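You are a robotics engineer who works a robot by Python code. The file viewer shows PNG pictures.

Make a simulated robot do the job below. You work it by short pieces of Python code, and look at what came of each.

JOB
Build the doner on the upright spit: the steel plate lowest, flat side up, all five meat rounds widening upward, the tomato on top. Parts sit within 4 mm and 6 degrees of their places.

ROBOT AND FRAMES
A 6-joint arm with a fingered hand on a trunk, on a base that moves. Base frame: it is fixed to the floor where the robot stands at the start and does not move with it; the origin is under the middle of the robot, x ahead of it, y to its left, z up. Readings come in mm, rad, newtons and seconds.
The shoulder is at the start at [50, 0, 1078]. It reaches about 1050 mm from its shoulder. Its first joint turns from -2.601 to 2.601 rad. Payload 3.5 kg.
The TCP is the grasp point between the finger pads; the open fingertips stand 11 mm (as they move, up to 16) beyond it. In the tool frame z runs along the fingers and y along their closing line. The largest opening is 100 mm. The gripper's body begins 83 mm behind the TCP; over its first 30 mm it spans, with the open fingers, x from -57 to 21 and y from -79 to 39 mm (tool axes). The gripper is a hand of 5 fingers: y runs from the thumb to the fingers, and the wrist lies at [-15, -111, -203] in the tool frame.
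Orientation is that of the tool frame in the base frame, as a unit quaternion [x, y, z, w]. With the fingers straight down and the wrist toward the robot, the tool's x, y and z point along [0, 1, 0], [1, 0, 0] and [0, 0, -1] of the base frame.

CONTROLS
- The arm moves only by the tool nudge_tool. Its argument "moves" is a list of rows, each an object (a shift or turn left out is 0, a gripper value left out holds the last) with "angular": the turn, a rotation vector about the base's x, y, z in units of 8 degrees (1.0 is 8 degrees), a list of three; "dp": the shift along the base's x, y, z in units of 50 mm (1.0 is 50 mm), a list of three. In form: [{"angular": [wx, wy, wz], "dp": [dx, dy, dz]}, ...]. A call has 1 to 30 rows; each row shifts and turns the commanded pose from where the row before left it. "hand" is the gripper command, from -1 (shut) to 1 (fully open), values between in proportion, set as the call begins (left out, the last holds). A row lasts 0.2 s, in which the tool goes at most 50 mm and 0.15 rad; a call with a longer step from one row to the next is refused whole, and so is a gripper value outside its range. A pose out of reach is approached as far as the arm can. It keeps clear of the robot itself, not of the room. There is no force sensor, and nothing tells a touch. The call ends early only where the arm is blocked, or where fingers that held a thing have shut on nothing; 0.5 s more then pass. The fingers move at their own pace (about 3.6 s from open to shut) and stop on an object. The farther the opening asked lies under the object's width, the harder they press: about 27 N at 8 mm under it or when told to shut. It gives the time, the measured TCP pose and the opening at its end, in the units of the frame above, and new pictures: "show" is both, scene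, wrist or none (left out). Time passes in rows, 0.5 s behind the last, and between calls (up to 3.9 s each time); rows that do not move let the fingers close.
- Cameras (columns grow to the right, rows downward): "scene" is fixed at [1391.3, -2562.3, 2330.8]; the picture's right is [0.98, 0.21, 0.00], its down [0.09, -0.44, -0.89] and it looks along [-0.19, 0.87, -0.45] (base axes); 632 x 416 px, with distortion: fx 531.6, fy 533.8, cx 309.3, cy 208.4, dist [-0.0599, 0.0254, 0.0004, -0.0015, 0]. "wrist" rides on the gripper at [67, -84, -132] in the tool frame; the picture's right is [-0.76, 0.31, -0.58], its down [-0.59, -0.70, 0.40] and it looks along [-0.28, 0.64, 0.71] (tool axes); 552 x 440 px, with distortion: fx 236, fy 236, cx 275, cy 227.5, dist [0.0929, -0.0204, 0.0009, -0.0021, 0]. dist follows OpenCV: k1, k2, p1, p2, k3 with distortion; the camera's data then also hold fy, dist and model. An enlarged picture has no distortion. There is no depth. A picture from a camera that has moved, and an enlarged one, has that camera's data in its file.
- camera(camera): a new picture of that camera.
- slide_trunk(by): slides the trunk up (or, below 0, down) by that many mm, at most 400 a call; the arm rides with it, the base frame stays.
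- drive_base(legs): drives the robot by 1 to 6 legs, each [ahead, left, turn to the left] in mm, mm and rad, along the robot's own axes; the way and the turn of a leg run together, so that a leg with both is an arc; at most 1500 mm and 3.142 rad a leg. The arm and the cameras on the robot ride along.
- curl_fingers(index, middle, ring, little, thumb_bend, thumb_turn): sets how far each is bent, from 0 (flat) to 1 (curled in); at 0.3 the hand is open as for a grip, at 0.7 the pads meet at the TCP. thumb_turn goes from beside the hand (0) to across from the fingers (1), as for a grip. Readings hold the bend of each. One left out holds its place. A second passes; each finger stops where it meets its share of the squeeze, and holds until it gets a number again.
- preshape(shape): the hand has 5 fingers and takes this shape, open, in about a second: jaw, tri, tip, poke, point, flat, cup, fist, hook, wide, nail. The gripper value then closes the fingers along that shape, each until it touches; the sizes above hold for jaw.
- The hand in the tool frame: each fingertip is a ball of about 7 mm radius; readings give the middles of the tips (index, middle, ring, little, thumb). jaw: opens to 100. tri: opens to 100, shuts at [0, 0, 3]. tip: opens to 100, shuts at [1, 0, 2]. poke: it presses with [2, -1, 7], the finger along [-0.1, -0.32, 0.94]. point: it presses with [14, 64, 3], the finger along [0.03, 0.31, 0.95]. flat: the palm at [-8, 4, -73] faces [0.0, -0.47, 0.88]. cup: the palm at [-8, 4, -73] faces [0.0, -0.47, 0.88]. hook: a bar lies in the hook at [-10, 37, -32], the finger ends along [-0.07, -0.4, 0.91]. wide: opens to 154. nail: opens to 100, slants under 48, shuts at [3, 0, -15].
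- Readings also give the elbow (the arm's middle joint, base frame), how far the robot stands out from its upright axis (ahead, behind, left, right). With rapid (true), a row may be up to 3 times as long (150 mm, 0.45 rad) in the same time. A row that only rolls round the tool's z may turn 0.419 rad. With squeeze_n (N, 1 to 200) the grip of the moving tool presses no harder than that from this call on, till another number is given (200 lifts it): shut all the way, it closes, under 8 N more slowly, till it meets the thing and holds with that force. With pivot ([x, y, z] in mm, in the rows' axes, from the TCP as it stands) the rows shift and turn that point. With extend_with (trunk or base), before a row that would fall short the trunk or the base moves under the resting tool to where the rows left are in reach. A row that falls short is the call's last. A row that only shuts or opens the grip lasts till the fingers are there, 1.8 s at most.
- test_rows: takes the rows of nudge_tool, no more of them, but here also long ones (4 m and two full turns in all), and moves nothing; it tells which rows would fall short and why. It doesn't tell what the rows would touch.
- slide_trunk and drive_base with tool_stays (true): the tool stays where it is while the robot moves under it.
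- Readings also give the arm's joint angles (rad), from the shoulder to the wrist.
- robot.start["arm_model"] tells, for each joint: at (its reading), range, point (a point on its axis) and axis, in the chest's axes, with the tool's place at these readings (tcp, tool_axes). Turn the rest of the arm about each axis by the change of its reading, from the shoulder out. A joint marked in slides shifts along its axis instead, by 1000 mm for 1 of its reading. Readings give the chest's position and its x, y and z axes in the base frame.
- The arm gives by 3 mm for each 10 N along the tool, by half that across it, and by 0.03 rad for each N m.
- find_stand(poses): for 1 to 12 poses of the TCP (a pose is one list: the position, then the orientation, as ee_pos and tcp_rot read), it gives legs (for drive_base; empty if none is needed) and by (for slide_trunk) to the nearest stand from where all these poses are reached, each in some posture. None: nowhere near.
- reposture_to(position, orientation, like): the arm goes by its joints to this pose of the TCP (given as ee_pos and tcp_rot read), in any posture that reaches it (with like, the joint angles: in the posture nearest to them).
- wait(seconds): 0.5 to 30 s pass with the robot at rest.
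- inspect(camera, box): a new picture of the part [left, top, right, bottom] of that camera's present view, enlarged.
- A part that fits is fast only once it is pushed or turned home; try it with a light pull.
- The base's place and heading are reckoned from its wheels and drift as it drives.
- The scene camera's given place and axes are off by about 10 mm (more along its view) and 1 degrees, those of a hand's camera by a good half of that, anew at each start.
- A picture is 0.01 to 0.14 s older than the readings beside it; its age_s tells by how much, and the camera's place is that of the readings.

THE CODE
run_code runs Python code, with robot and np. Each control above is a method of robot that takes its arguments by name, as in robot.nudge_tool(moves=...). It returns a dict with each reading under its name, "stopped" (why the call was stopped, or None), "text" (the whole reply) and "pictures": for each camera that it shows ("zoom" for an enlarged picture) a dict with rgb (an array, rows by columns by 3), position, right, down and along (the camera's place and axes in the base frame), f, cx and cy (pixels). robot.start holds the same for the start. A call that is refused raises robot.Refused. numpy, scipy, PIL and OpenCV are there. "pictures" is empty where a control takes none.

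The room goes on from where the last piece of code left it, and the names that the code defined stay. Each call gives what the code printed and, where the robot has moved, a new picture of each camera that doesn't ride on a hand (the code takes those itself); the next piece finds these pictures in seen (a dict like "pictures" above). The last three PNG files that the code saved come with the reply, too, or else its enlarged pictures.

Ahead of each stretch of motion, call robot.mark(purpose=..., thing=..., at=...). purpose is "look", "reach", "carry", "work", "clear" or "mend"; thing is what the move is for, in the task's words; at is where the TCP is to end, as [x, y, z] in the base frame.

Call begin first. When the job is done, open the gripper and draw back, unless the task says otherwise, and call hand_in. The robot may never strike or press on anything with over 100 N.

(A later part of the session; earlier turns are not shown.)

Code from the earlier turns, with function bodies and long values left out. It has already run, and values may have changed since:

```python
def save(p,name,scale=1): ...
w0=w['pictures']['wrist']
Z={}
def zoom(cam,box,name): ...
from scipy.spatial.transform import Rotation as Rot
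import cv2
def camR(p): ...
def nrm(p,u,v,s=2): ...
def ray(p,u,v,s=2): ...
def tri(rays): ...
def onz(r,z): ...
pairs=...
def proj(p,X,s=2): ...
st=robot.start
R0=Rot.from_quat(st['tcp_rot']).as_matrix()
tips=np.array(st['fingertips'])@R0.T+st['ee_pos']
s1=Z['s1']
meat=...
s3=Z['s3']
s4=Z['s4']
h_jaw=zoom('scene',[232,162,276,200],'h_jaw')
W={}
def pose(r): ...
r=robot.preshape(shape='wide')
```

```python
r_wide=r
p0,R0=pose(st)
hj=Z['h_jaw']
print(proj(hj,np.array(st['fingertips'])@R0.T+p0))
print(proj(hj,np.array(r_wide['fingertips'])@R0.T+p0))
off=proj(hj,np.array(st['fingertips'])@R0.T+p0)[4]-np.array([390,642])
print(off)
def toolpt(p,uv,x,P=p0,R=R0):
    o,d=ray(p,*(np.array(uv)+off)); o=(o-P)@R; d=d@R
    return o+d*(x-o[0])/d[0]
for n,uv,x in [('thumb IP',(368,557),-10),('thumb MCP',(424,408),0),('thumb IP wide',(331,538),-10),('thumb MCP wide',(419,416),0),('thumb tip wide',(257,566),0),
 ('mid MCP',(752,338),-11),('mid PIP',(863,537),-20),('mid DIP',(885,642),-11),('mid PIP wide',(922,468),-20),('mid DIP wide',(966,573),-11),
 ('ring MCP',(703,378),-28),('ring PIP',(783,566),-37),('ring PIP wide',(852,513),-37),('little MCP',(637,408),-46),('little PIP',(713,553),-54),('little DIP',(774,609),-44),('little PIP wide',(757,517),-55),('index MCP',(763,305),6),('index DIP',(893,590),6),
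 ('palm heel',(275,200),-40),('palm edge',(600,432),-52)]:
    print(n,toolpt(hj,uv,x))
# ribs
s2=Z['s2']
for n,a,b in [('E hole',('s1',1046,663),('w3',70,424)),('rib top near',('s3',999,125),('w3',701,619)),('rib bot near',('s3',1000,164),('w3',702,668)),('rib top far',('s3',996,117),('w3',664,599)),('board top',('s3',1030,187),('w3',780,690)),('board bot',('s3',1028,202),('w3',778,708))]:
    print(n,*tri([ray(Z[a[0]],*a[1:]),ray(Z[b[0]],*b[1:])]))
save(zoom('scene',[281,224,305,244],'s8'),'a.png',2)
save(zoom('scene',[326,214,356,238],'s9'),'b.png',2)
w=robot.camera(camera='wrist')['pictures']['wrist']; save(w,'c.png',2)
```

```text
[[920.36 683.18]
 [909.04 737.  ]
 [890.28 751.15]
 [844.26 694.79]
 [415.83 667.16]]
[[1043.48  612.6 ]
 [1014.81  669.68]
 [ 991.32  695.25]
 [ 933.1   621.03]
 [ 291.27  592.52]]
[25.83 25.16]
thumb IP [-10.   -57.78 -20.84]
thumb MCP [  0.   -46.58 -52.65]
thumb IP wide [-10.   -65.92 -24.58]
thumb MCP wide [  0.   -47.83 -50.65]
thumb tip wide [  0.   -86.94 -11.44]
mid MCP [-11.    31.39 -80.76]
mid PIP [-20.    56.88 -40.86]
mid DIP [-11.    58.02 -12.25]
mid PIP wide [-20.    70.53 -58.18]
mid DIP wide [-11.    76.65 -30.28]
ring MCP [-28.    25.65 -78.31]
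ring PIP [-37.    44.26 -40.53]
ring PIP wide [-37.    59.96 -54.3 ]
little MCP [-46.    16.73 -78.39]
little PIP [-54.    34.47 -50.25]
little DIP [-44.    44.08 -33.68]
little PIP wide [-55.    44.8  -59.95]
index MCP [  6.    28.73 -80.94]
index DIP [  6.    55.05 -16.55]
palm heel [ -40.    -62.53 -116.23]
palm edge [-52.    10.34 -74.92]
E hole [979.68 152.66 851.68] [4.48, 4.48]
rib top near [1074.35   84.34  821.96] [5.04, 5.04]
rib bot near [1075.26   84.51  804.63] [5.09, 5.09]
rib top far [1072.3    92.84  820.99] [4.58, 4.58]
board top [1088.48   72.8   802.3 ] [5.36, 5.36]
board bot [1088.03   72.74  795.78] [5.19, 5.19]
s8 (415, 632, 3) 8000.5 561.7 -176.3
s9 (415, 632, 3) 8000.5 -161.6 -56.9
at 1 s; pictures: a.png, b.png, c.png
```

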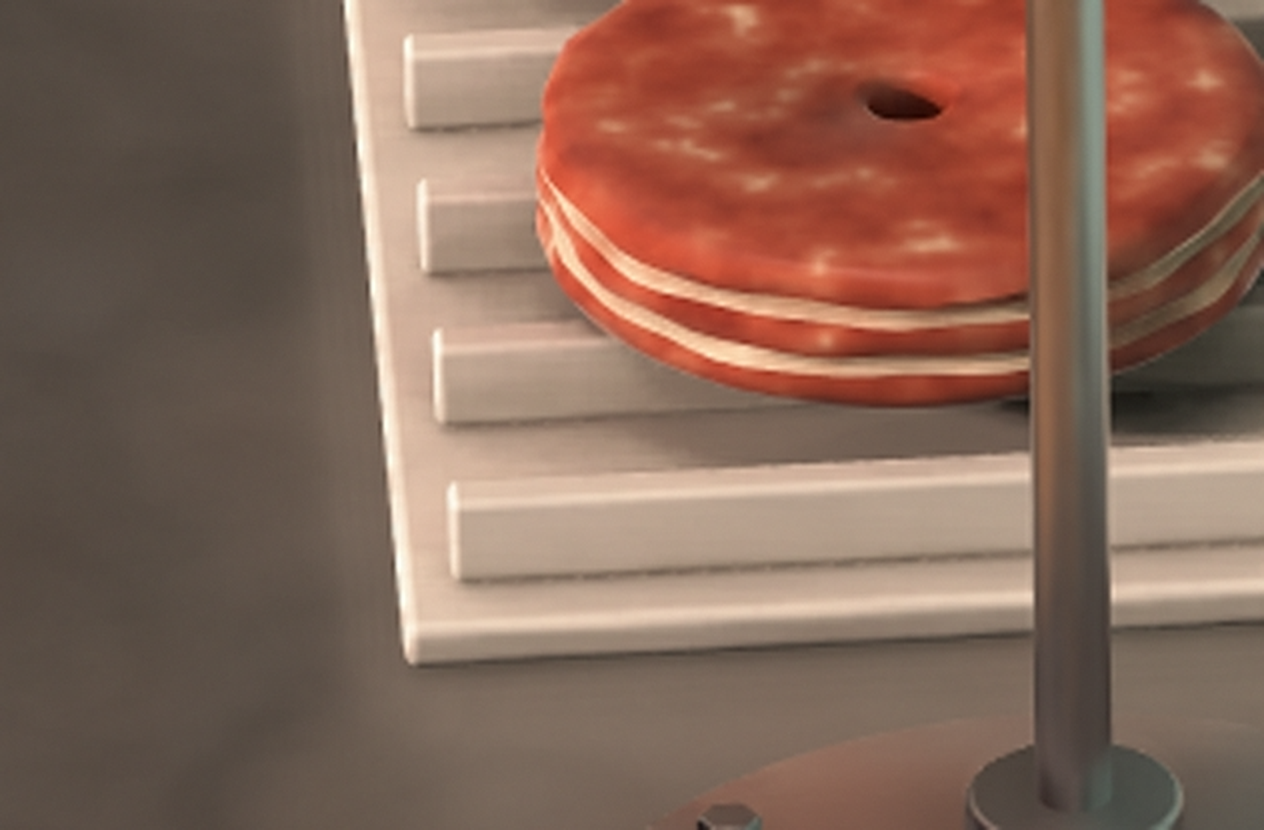

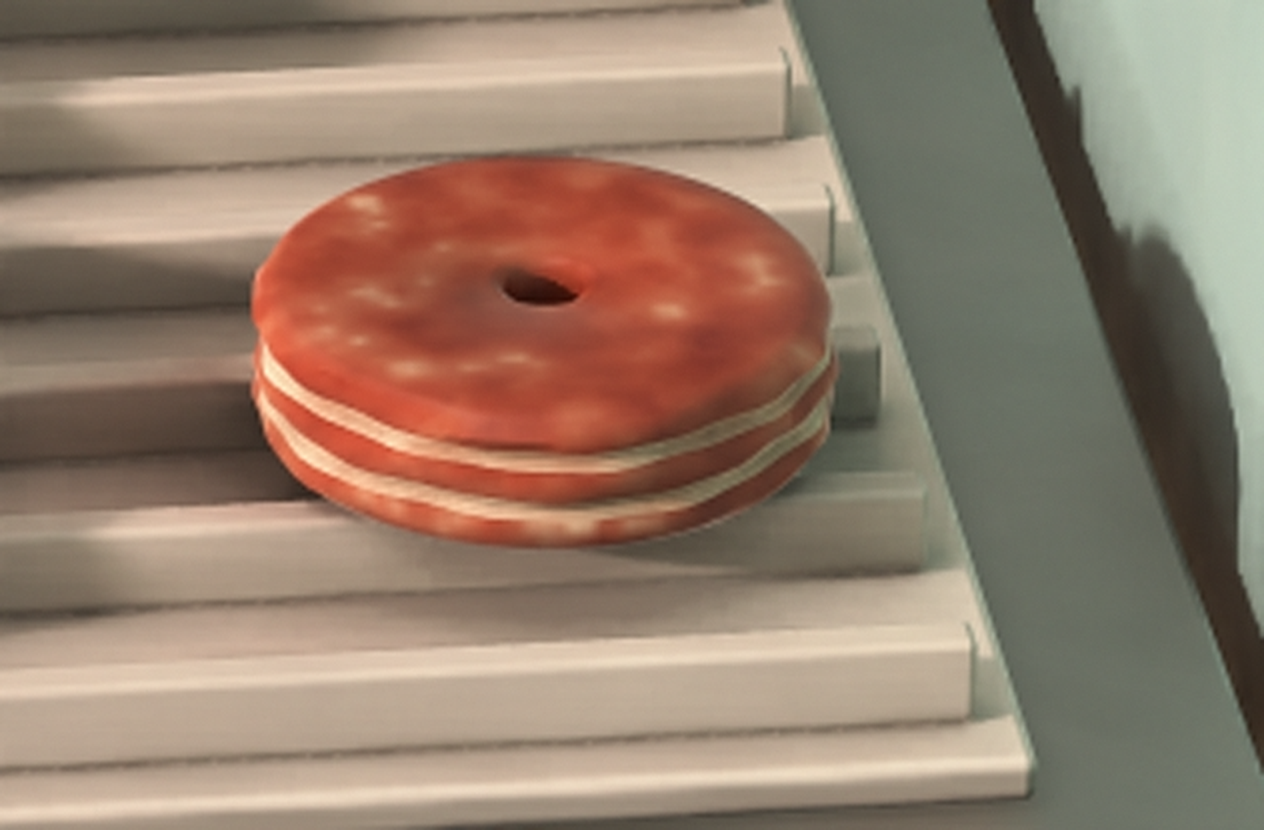

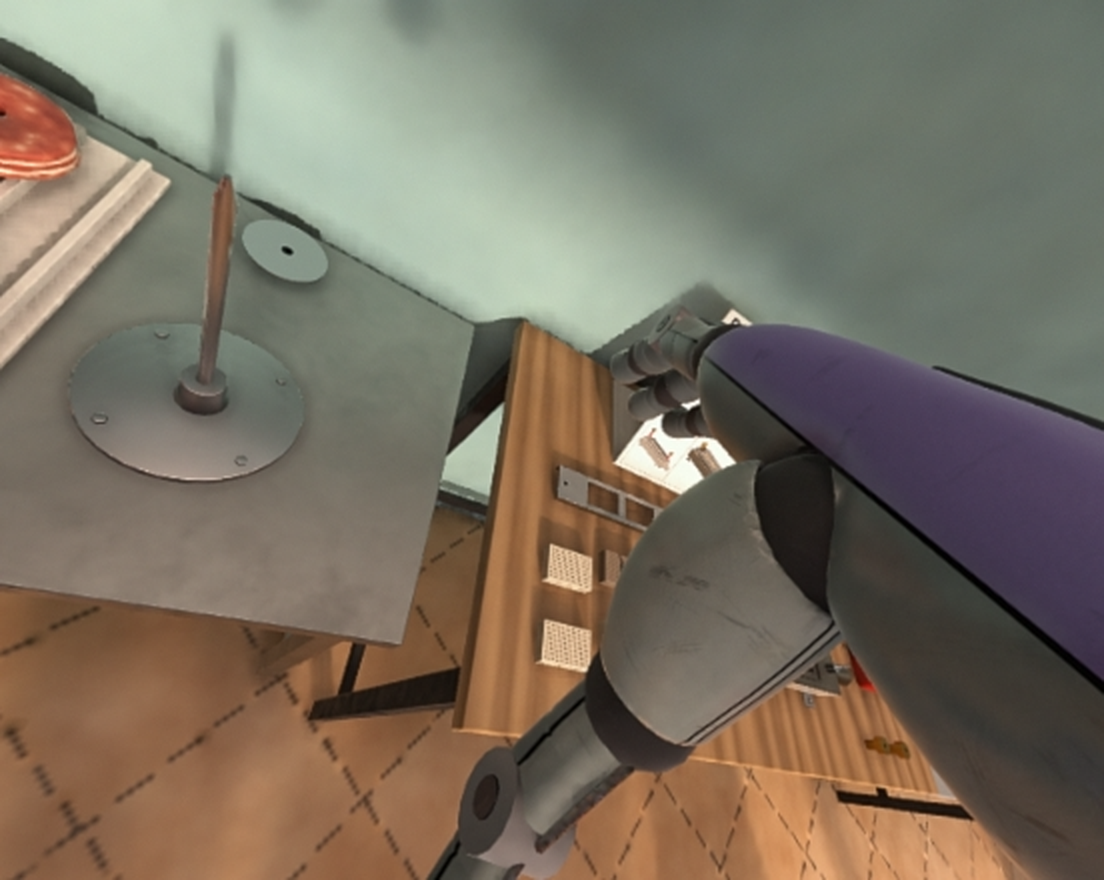

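```python
a=onz(ray(s3,31,172),821.5); b=onz(ray(s3,999,125),821.5)
ang=np.arctan2(*(b-a)[1::-1]); print(np.degrees(ang),np.linalg.norm(b-a))
def Rz(a): return Rot.from_euler('z',a).as_matrix()
T=Rz(ang)
for uv in [(52,197),(60,269),(68,342),(76,418),(81,497),(91,578),(98,661),(107,748)]:
    print('rib',onz(ray(s1,*uv),821.5)@T)
for uv in [(116,478),(125,570)]: print('rib',onz(ray(s2,*uv),821.5)@T)
C={}
for k,(c,l,r_) in meat.items():
    zt=851.5
    C[k]=onz(ray(s1,*c),zt)
    print(k,C[k],C[k]@T,np.linalg.norm(onz(ray(s1,*l),zt)-onz(ray(s1,*r_),zt)))
am=robot.start['arm_model']
AP=np.array(am['point']);AX=np.array(am['axis']);AT=np.array(am['at']);RG=np.array(am['range'])
def fk(q):
    p=np.array(am['tcp'],float);R=np.array(am['tool_axes']).T
    for i in range(6,-1,-1):
        if i==2: continue
        d=q[i]-AT[i]; ax=AX[i]/np.linalg.norm(AX[i])
        if i==3: p=p+ax*d*1000
        else:
            M=Rot.from_rotvec(ax*d).as_matrix(); p=AP[i]+M@(p-AP[i]); R=M@R
    return p,R
WR=np.array(am['tool_axes'])@(AP[5]-am['tcp'])
def ik(p,R,chest,heading=0):
    H=Rz(heading); p=(np.array(p)-chest)@H; R=H.T@R
    w=p+R@WR-AP[1]; L=np.linalg.norm(w)
    q=np.array([-np.arctan2(w[1],w[0]),np.pi/2+np.arcsin(w[2]/L),0,(L-480.2)/1000,0,0,0])
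    R00=fk(q)[1]
    a=w/L; b=np.array([np.sin(-q[0]),-np.cos(-q[0]),0]); B=np.array([a,b,np.cross(a,b)]).T
    M=B.T@R@R00.T@B
    e=Rot.from_matrix(M).as_euler('XYX')
    wrap=lambda x:(x+np.pi)%(2*np.pi)-np.pi
    q1=q.copy();q1[4:]=e; q2=q.copy(); q2[4:]=[wrap(e[0]+np.pi),-e[1],wrap(e[2]+np.pi)]
    return q2,q1
print(ik(p0,R0,np.array(st['chest position'])))
Rdown=np.array([[0,1,0],[1,0,0],[0,0,-1.]]).T
def Rtop(yaw,tilt,pitch=0):
    # yaw: azimuth of tool y; tilt: hand leans to its little-finger side
    return Rz(np.radians(yaw))@Rot.from_euler('x',tilt,degrees=True).as_matrix()@Rot.from_euler('y',pitch,degrees=True).as_matrix()@Rdown
print(Rtop(0,30).T@[0,0,1])
def Rside(yaw,pitch=0,roll=0):
    base=np.array([[0,-1,0],[0,0,-1],[1,0,0.]]).T
    return Rz(np.radians(yaw))@Rot.from_euler('x',roll,degrees=True).as_matrix()@Rot.from_euler('y',pitch,degrees=True).as_matrix()@base
for ch in [np.array([160,0,1130.]),np.array([130,-100,1160.])]:
  print(ch)
  for n,p,R in [('plate',[1102,-66,816],Rtop(-60,30)),('plate',[1102,-66,816],Rtop(-80,30)),('spit hi',[861,-137,1140],Rtop(-60,30)),('spit lo',[861,-137,860],Rtop(-60,30)),('spit hi0',[861,-137,1140],Rtop(0,30)),('spit lo0',[861,-137,860],Rtop(0,30)),
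    ('E',C['E'],Rtop(-20,30)),('tom',[512,446,820],Rtop(0,30))]+[(k,C[k]-T@[40,0,-15],Rside(17)) for k in 'ADCB']+[('spit side',np.array([861,-137,z])-Rz(np.radians(y))@[40,0,0],Rside(y)) for z in (1170,920) for y in (17,40,-40)]:
    print(n,*ik(p,R,ch))
```

```text
17.646461462816923 375.6674064758725
rib [683.24 302.34 821.5 ]
rib [682.91 242.   821.5 ]
rib [682.55 182.67 821.5 ]
rib [682.07 122.82 821.5 ]
rib [680.46  62.66 821.5 ]
rib [680.5    2.79 821.5 ]
rib [679.46 -56.48 821.5 ]
rib [ 678.95 -116.62  821.5 ]
rib [ 678.34 -176.73  821.5 ]
rib [ 677.67 -236.1   821.5 ]
A [676.92 444.18 851.5 ] [779.72 218.08 851.5 ] 129.21474748806807
B [854.12 499.88 851.5 ] [965.47 217.43 851.5 ] 176.78202290236493
C [726.13 267.35 851.5 ] [773.01  34.65 851.5 ] 160.4034328904432
D [778.95  95.85 851.5 ] [ 771.36 -144.79  851.5 ] 144.52077498115133
E [980.77 161.3  851.5 ] [ 983.51 -143.61  851.5 ] 112.60654190486287
(array([ 0.67,  2.11,  0.  ,  0.27,  0.38, -1.57, -0.56]), array([ 0.67,  2.11,  0.  ,  0.27, -2.76,  1.57,  2.58]))
[ 0.5   0.   -0.87]
[ 160.    0. 1130.]
plate [ 0.04  1.38  0.    0.27 -0.49 -0.68  1.47] [ 0.04  1.38  0.    0.27  2.65  0.68 -1.68]
plate [-0.03  1.38  0.    0.29 -0.74 -0.92  1.93] [-0.03  1.38  0.    0.29  2.4   0.92 -1.21]
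spit hi [ 0.2   1.91  0.    0.06 -0.21 -1.13  1.04] [ 0.2   1.91  0.    0.06  2.93  1.13 -2.1 ]
spit lo [ 0.2   1.37  0.    0.04 -0.34 -0.61  1.23] [ 0.2   1.37  0.    0.04  2.8   0.61 -1.91]
spit hi0 [ 0.44  1.86  0.    0.14  0.67 -1.41 -0.21] [ 0.44  1.86  0.    0.14 -2.47  1.41  2.93]
spit lo0 [ 0.44  1.4   0.    0.12  0.78 -1.06 -0.53] [ 0.44  1.4   0.    0.12 -2.36  1.06  2.61]
E [-0.14  1.4   0.    0.16  0.12 -0.6   0.6 ] [-0.14  1.4   0.    0.16 -3.02  0.6  -2.54]
tom [-1.05  1.22  0.   -0.07 -0.65 -0.56  1.67] [-1.05  1.22  0.   -0.07  2.49  0.56 -1.47]
A [-1.03  1.24  0.   -0.   -0.95 -0.72 -1.83] [-1.03  1.24  0.   -0.    2.19  0.72  1.32]
D [-0.12  1.14  0.   -0.11  0.58 -0.27  2.47] [-0.12  1.14  0.   -0.11 -2.56  0.27 -0.67]
C [-0.64  1.16  0.   -0.1  -0.82 -0.38 -2.14] [-0.64  1.16  0.   -0.1   2.32  0.38  1.  ]
B [-0.83  1.32  0.    0.14 -0.77 -0.62 -2.13] [-0.83  1.32  0.    0.14  2.37  0.62  1.01]
spit side [ 0.44  1.89  0.    0.    0.62 -1.19  2.39] [ 0.44  1.89  0.    0.   -2.53  1.19 -0.76]
spit side [ 0.55  1.85  0.    0.08  0.87 -1.49  1.98] [ 0.55  1.85  0.    0.08 -2.28  1.49 -1.16]
spit side [-0.06  1.88  0.    0.02 -0.64 -1.19 -2.35] [-0.06  1.88  0.    0.02  2.51  1.19  0.79]
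spit side [ 0.44  1.36  0.   -0.01  0.86 -0.79  1.96] [ 0.44  1.36  0.   -0.01 -2.28  0.79 -1.18]
spit side [ 0.55  1.39  0.    0.06  0.95 -1.21  1.61] [ 0.55  1.39  0.    0.06 -2.19  1.21 -1.53]
spit side [-0.06  1.37  0.    0.01 -0.86 -0.81 -1.94] [-0.06  1.37  0.    0.01  2.28  0.81  1.2 ]
[ 130. -100. 1160.]
plate [-0.09  1.35  0.    0.31 -0.62 -0.72  1.66] [-0.09  1.35  0.    0.31  2.53  0.72 -1.48]
plate [-0.15  1.35  0.    0.34 -0.79 -0.99  2.06] [-0.15  1.35  0.    0.34  2.35  0.99 -1.08]
spit hi [-0.    1.84  0.    0.07 -0.37 -1.12  1.26] [-0.    1.84  0.    0.07  2.77  1.12 -1.88]
spit lo [-0.    1.33  0.    0.06 -0.56 -0.65  1.56] [-0.    1.33  0.    0.06  2.58  0.65 -1.58]
spit hi0 [ 0.26  1.82  0.    0.13  0.6  -1.27 -0.1 ] [ 0.26  1.82  0.    0.13 -2.54  1.27  3.04]
spit lo0 [ 0.26  1.35  0.    0.12  0.76 -0.9  -0.43] [ 0.26  1.35  0.    0.12 -2.38  0.9   2.71]
E [-0.28  1.37  0.    0.22 -0.06 -0.56  0.85] [-0.28  1.37  0.    0.22  3.08  0.56 -2.29]
tom [-1.1   1.23  0.    0.03 -0.67 -0.6   1.72] [-1.1   1.23  0.    0.03  2.47  0.6  -1.42]
A [-1.08  1.25  0.    0.1  -0.96 -0.76 -1.8 ] [-1.08  1.25  0.    0.1   2.18  0.76  1.34]
D [-0.36  1.13  0.   -0.05 -0.26 -0.21 -2.85] [-0.36  1.13  0.   -0.05  2.88  0.21  0.29]
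C [-0.79  1.18  0.   -0.01 -0.92 -0.49 -1.97] [-0.79  1.18  0.   -0.01  2.22  0.49  1.17]
B [-0.89  1.31  0.    0.24 -0.82 -0.66 -2.05] [-0.89  1.31  0.    0.24  2.32  0.66  1.1 ]
spit side [ 0.21  1.83  0.   -0.01  0.47 -1.02  2.56] [ 0.21  1.83  0.   -0.01 -2.67  1.02 -0.58]
spit side [ 0.36  1.8   0.    0.05  0.8  -1.32  2.08] [ 0.36  1.8   0.    0.05 -2.34  1.32 -1.07]
spit side [-0.25  1.8   0.    0.06 -0.76 -1.25 -2.15] [-0.25  1.8   0.    0.06  2.39  1.25  0.99]
spit side [ 0.21  1.29  0.   -0.01  0.78 -0.58  2.13] [ 0.21  1.29  0.   -0.01 -2.36  0.58 -1.02]
spit side [ 0.36  1.33  0.    0.05  0.96 -1.02  1.68] [ 0.36  1.33  0.    0.05 -2.18  1.02 -1.46]
spit side [-0.25  1.33  0.    0.06 -0.94 -0.93 -1.75] [-0.25  1.33  0.    0.06  2.2   0.93  1.39]
at 1 s; pictures: none, as the robot has not moved
```

```python
from scipy.ndimage import gaussian_filter1d
last=r_wide
def brief(r):
    print('t',r['clock'],'stopped',r['stopped'],'pos',r['ee_pos'],'rot',r['tcp_rot'],'w',r['width'],'\n bend',r['bend'],'tips',r['fingertips'],'\n q',r['joint angles'],'chest',r['chest position'])
def plan(wps,start=None,smooth=0.7):
    """wps: (pos,R or None,mm per row). Gives poses at each row."""
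    p,R=start if start is not None else pose(last)
    N=20; Ps=[p];Qs=[Rot.from_matrix(R).as_quat()]
    for wp in wps:
        p1=np.array(wp[0],float);R1=R if wp[1] is None else wp[1]; v=wp[2]; wv=wp[3] if len(wp)>3 else 0.13
        rv=Rot.from_matrix(R1@R.T).as_rotvec()
        n=max(2,int(np.ceil(N*max(np.linalg.norm(p1-p)/v,np.linalg.norm(rv)/wv))))
        for i in range(1,n+1):
            Ps.append(p+(p1-p)*i/n); q=(Rot.from_rotvec(rv*i/n)*Rot.from_matrix(R)).as_quat()
            Qs.append(q if q@Qs[-1]>0 else -q)
        p,R=p1,R1
    X=np.hstack([Ps,Qs]); pad=int(2*smooth*N)
    X=np.vstack([[X[0]]*pad,X,[X[-1]]*pad])
    X=gaussian_filter1d(X,smooth*N,axis=0,mode='nearest',truncate=2.0)
    n=int(np.ceil((len(X)-1)/N)); idx=np.round(np.linspace(0,len(X)-1,n+1)).astype(int)
    return [(X[i,:3],Rot.from_quat(X[i,3:]).as_matrix()) for i in idx]
def rows_of(P):
    return [{'dp':((b[0]-a[0])/50).tolist(),'angular':(Rot.from_matrix(b[1]@a[1].T).as_rotvec()/np.radians(8)).tolist()} for a,b in zip(P[:-1],P[1:])]
def go(wps,smooth=0.7,**kw):
    global last
    rows=rows_of(plan(wps,smooth=smooth))
    for i in range(0,len(rows),30):
        last=robot.nudge_tool(moves=rows[i:i+30],**kw)
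        if last['stopped']: break
    print(len(rows),'rows'); brief(last); return last
def hv(w,full=154): return -1+2*w/full
Rp=Rtop(-60,25)
robot.mark(purpose='reach',thing='steel plate',at=[1102,-66,816])
last=robot.drive_base(legs=[[150,0,0]]); brief(last); print(last['robot x, y, heading'])
def wzoom(name,box):
    z=robot.inspect(camera='wrist',box=[int(round(b)) for b in box])['pictures']['zoom']; Z[name]=z; W[name]=pose(last); return z
def wfull(name):
    z=robot.camera(camera='wrist')['pictures']['wrist']; Z[name]=z; W[name]=pose(last); return z
save(wfull('f1'),'a.png',2)
wps=[([1085,-70,1150],Rp,45),([1095,-68,1000],Rp,45)]
P=plan(wps)
print(robot.test_rows(moves=rows_of(P))['text'])
for p,R in P: print(p,p+R@WR,ik(p,R,np.array(last['chest position']))[0])
```

```text
t 2.6 stopped None pos [811.6, -381.4, 1258.0] rot [0.707, 0.708, -0.001, 0.0] w 154.1 
 bend [0.1, 0.13, 0.1, 0.0, 0.0, 1.0] tips [[5.2, 83.2, -20.2], [-11.3, 84.5, -15.5], [-28.7, 84.1, -20.0], [-47.4, 75.7, -43.8], [-0.2, -84.1, -13.9]] 
 q [0.668, 2.11, 0.0, 0.265, 0.382, -1.576, -0.56] chest [147.9, -1.0, 1077.4]
[146.7, 1.5, 0.003]
every row is in reach
fingertips at the last pose, as now bent (base frame): [[1133.0, -141.0, 1021.0], [1122.0, -148.0, 1010.0], [1107.0, -158.0, 1007.0], [1079.0, -163.0, 1020.0], [1046.0, 3.0, 1013.0]]
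[ 811.6 -381.4 1258. ] [ 700.73 -396.32 1461.14] [ 0.67  2.11  0.    0.27  0.38 -1.58 -0.56]
[ 814.49 -378.11 1256.86] [ 702.97 -392.67 1459.67] [ 0.66  2.11  0.    0.27  0.37 -1.57 -0.54]
[ 829.21 -361.34 1251.04] [ 714.43 -373.92 1452.16] [ 0.63  2.1   0.    0.26  0.35 -1.53 -0.46]
[ 855.97 -330.86 1240.47] [ 735.63 -339.31 1438.53] [ 0.56  2.09  0.    0.25  0.29 -1.47 -0.31]
[ 883.17 -299.88 1229.73] [ 757.71 -303.46 1424.73] [ 0.5   2.07  0.    0.25  0.23 -1.41 -0.15]
[ 911.8  -267.27 1218.42] [ 781.6  -265.07 1410.31] [ 0.42  2.05  0.    0.24  0.16 -1.35  0.03]
[ 940.43 -234.67 1207.11] [ 806.21 -226.07 1396.04] [ 0.35  2.03  0.    0.24  0.07 -1.3   0.21]
[ 967.62 -203.69 1196.37] [ 830.33 -188.56 1382.65] [ 0.29  2.    0.    0.25 -0.01 -1.26  0.39]
[ 996.25 -171.08 1185.06] [ 856.53 -148.66 1368.78] [ 0.22  1.98  0.    0.26 -0.1  -1.23  0.58]
[1024.88 -138.48 1173.75] [ 883.59 -108.44 1355.18] [ 0.16  1.95  0.    0.27 -0.19 -1.22  0.77]
[1051.98 -107.62 1162.88] [ 910.03  -70.18 1342.4 ] [ 0.1   1.92  0.    0.28 -0.27 -1.21  0.95]
[1075.93  -80.85 1145.46] [ 934.04  -36.95 1323.57] [ 0.05  1.89  0.    0.3  -0.34 -1.21  1.11]
[1086.98  -70.18 1111.22] [ 945.28  -23.78 1288.84] [ 0.03  1.85  0.    0.3  -0.37 -1.18  1.19]
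[1090.37  -68.93 1069.4 ] [ 948.69  -22.35 1246.99] [ 0.03  1.79  0.    0.29 -0.38 -1.13  1.21]
[1093.16  -68.37 1027.55] [ 951.48  -21.79 1205.14] [ 0.03  1.74  0.    0.29 -0.39 -1.08  1.24]
[1094.7   -68.06 1004.52] [ 953.01  -21.49 1182.11] [ 0.03  1.71  0.    0.28 -0.4  -1.05  1.25]
[1095.  -68. 1000.] [ 953.31  -21.43 1177.59] [ 0.03  1.7   0.    0.28 -0.4  -1.04  1.25]
at 3 s; pictures: scene, a.png
```

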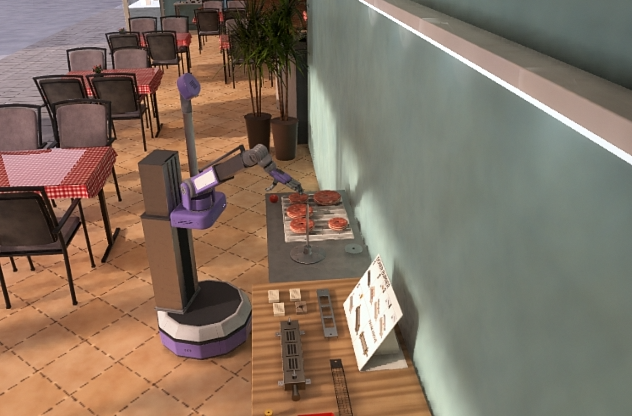

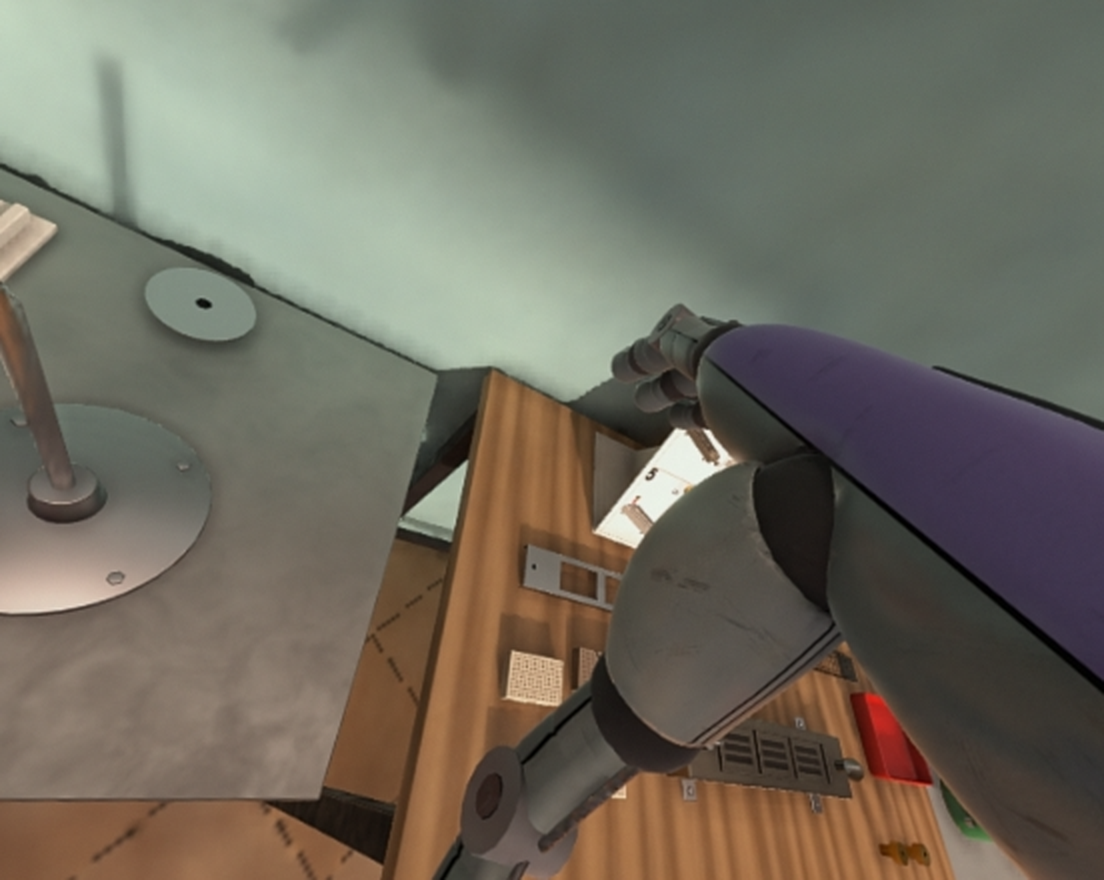

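```python
wzoom('f1a',[0,95,140,207]); wzoom('f1b',[0,195,140,307])
r=go(wps,hand=hv(124))
save(wfull('f2'),'c.png',2)
save(Z['f1a'],'a.png',2); save(Z['f1b'],'b.png',2)
```

```text
16 rows
t 7.1 stopped None pos [1094.6, -66.6, 1000.0] rot [0.944, 0.251, 0.209, -0.056] w 124.0 
 bend [0.23, 0.23, 0.22, 0.14, 0.0, 1.0] tips [[7.0, 68.1, -7.7], [-11.1, 69.6, -3.9], [-28.4, 69.6, -7.0], [-44.3, 65.0, -29.4], [0.5, -70.6, -2.9]] 
 q [0.028, 1.703, 0.0, 0.283, -0.4, -1.045, 1.257] chest [148.2, 1.0, 1076.8]
at 7 s; pictures: scene, c.png, a.png, b.png
```

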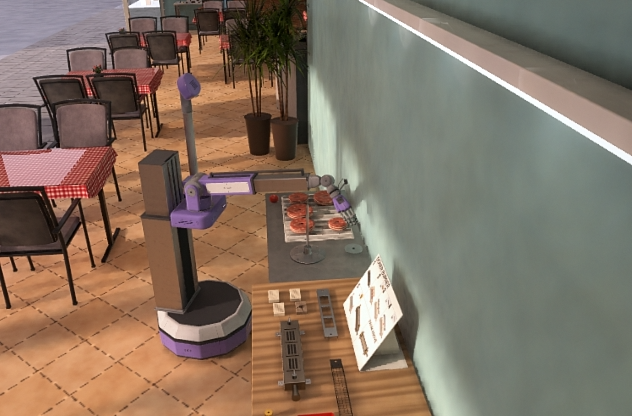

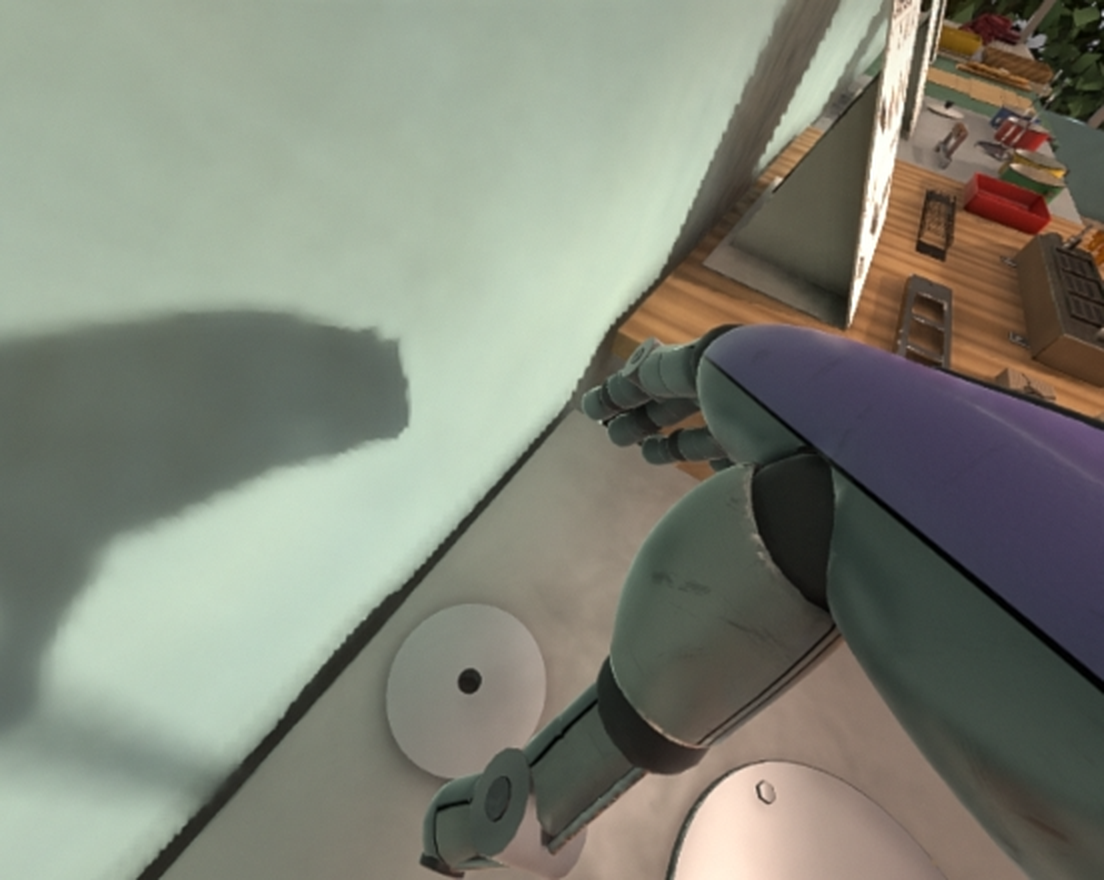

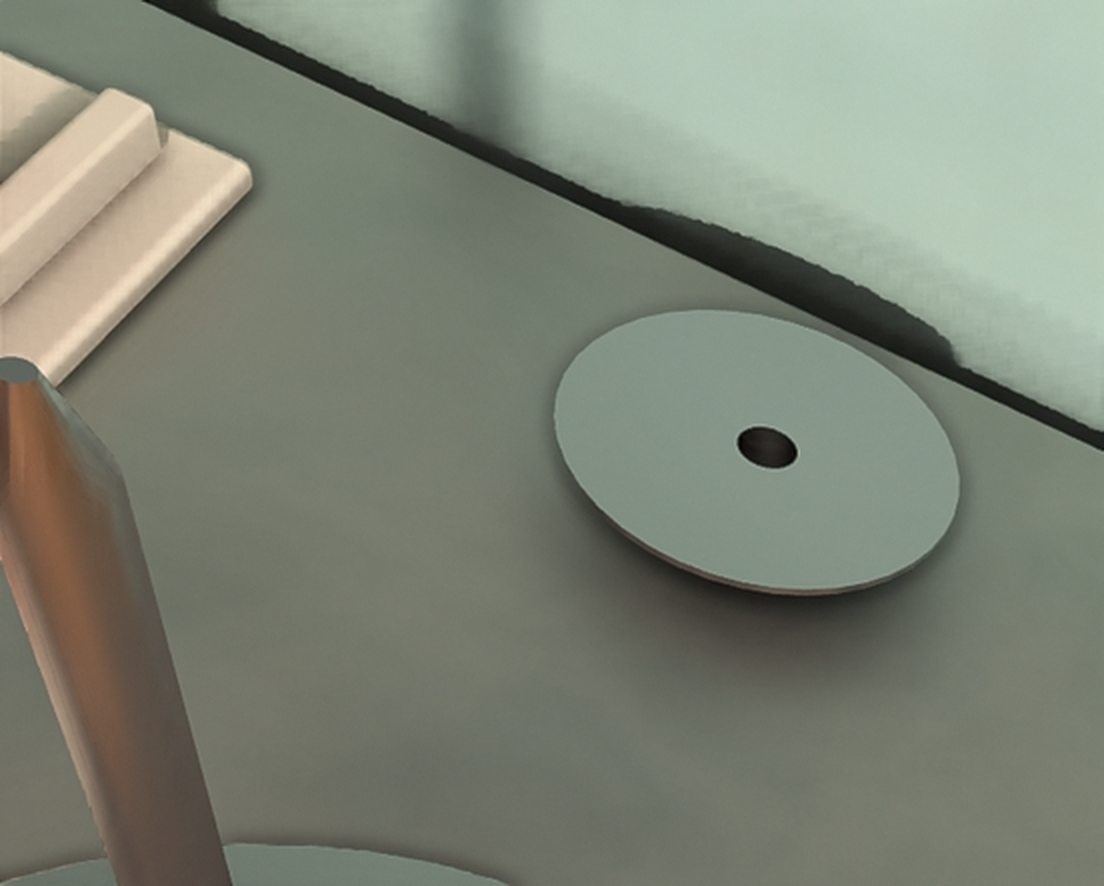

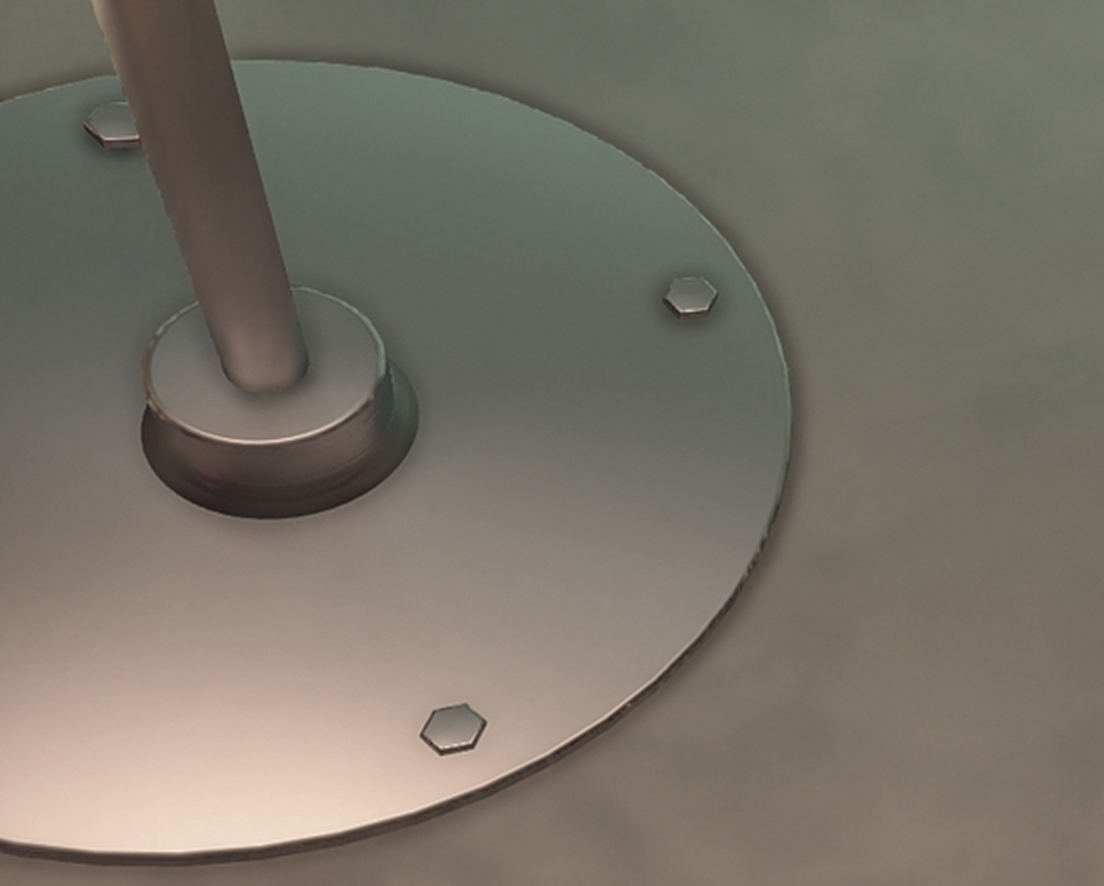

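```python
save(wzoom('f2a',[175,295,295,395]),'a.png',2)
save(wzoom('f2b',[330,360,430,440]),'b.png',2)
save(zoom('scene',[322,200,382,260],'g2'),'c.png',2); r_g2=last
print(proj(Z['g2'],np.array(last['fingertips'])@pose(last)[1].T+pose(last)[0]))
for k in ['w0','f1','f2']:
    p,R=W[k]; print((Z[k]['position']-p)@R, Rot.from_matrix(R.T@camR(Z[k])).as_rotvec(degrees=True))
print(proj(Z['f2'],np.array(last['fingertips'])@pose(last)[1].T+pose(last)[0]))
```

```text
g2 (415, 632, 3) 3682.9 19.4 58.1
[[717.97 321.37]
 [681.78 354.8 ]
 [639.33 371.89]
 [576.82 343.83]
 [572.92 178.13]]
[  66.21  -82.91 -132.81] [-37.49  45.39 138.98]
[  66.03  -83.09 -130.68] [-37.57  45.52 138.83]
[  66.6   -81.52 -130.3 ] [-37.64  45.52 138.87]
[[598.33 405.33]
 [623.41 432.55]
 [655.9  452.82]
 [721.16 461.46]
 [465.05 802.9 ]]
at 7 s; pictures: a.png, b.png, c.png
```

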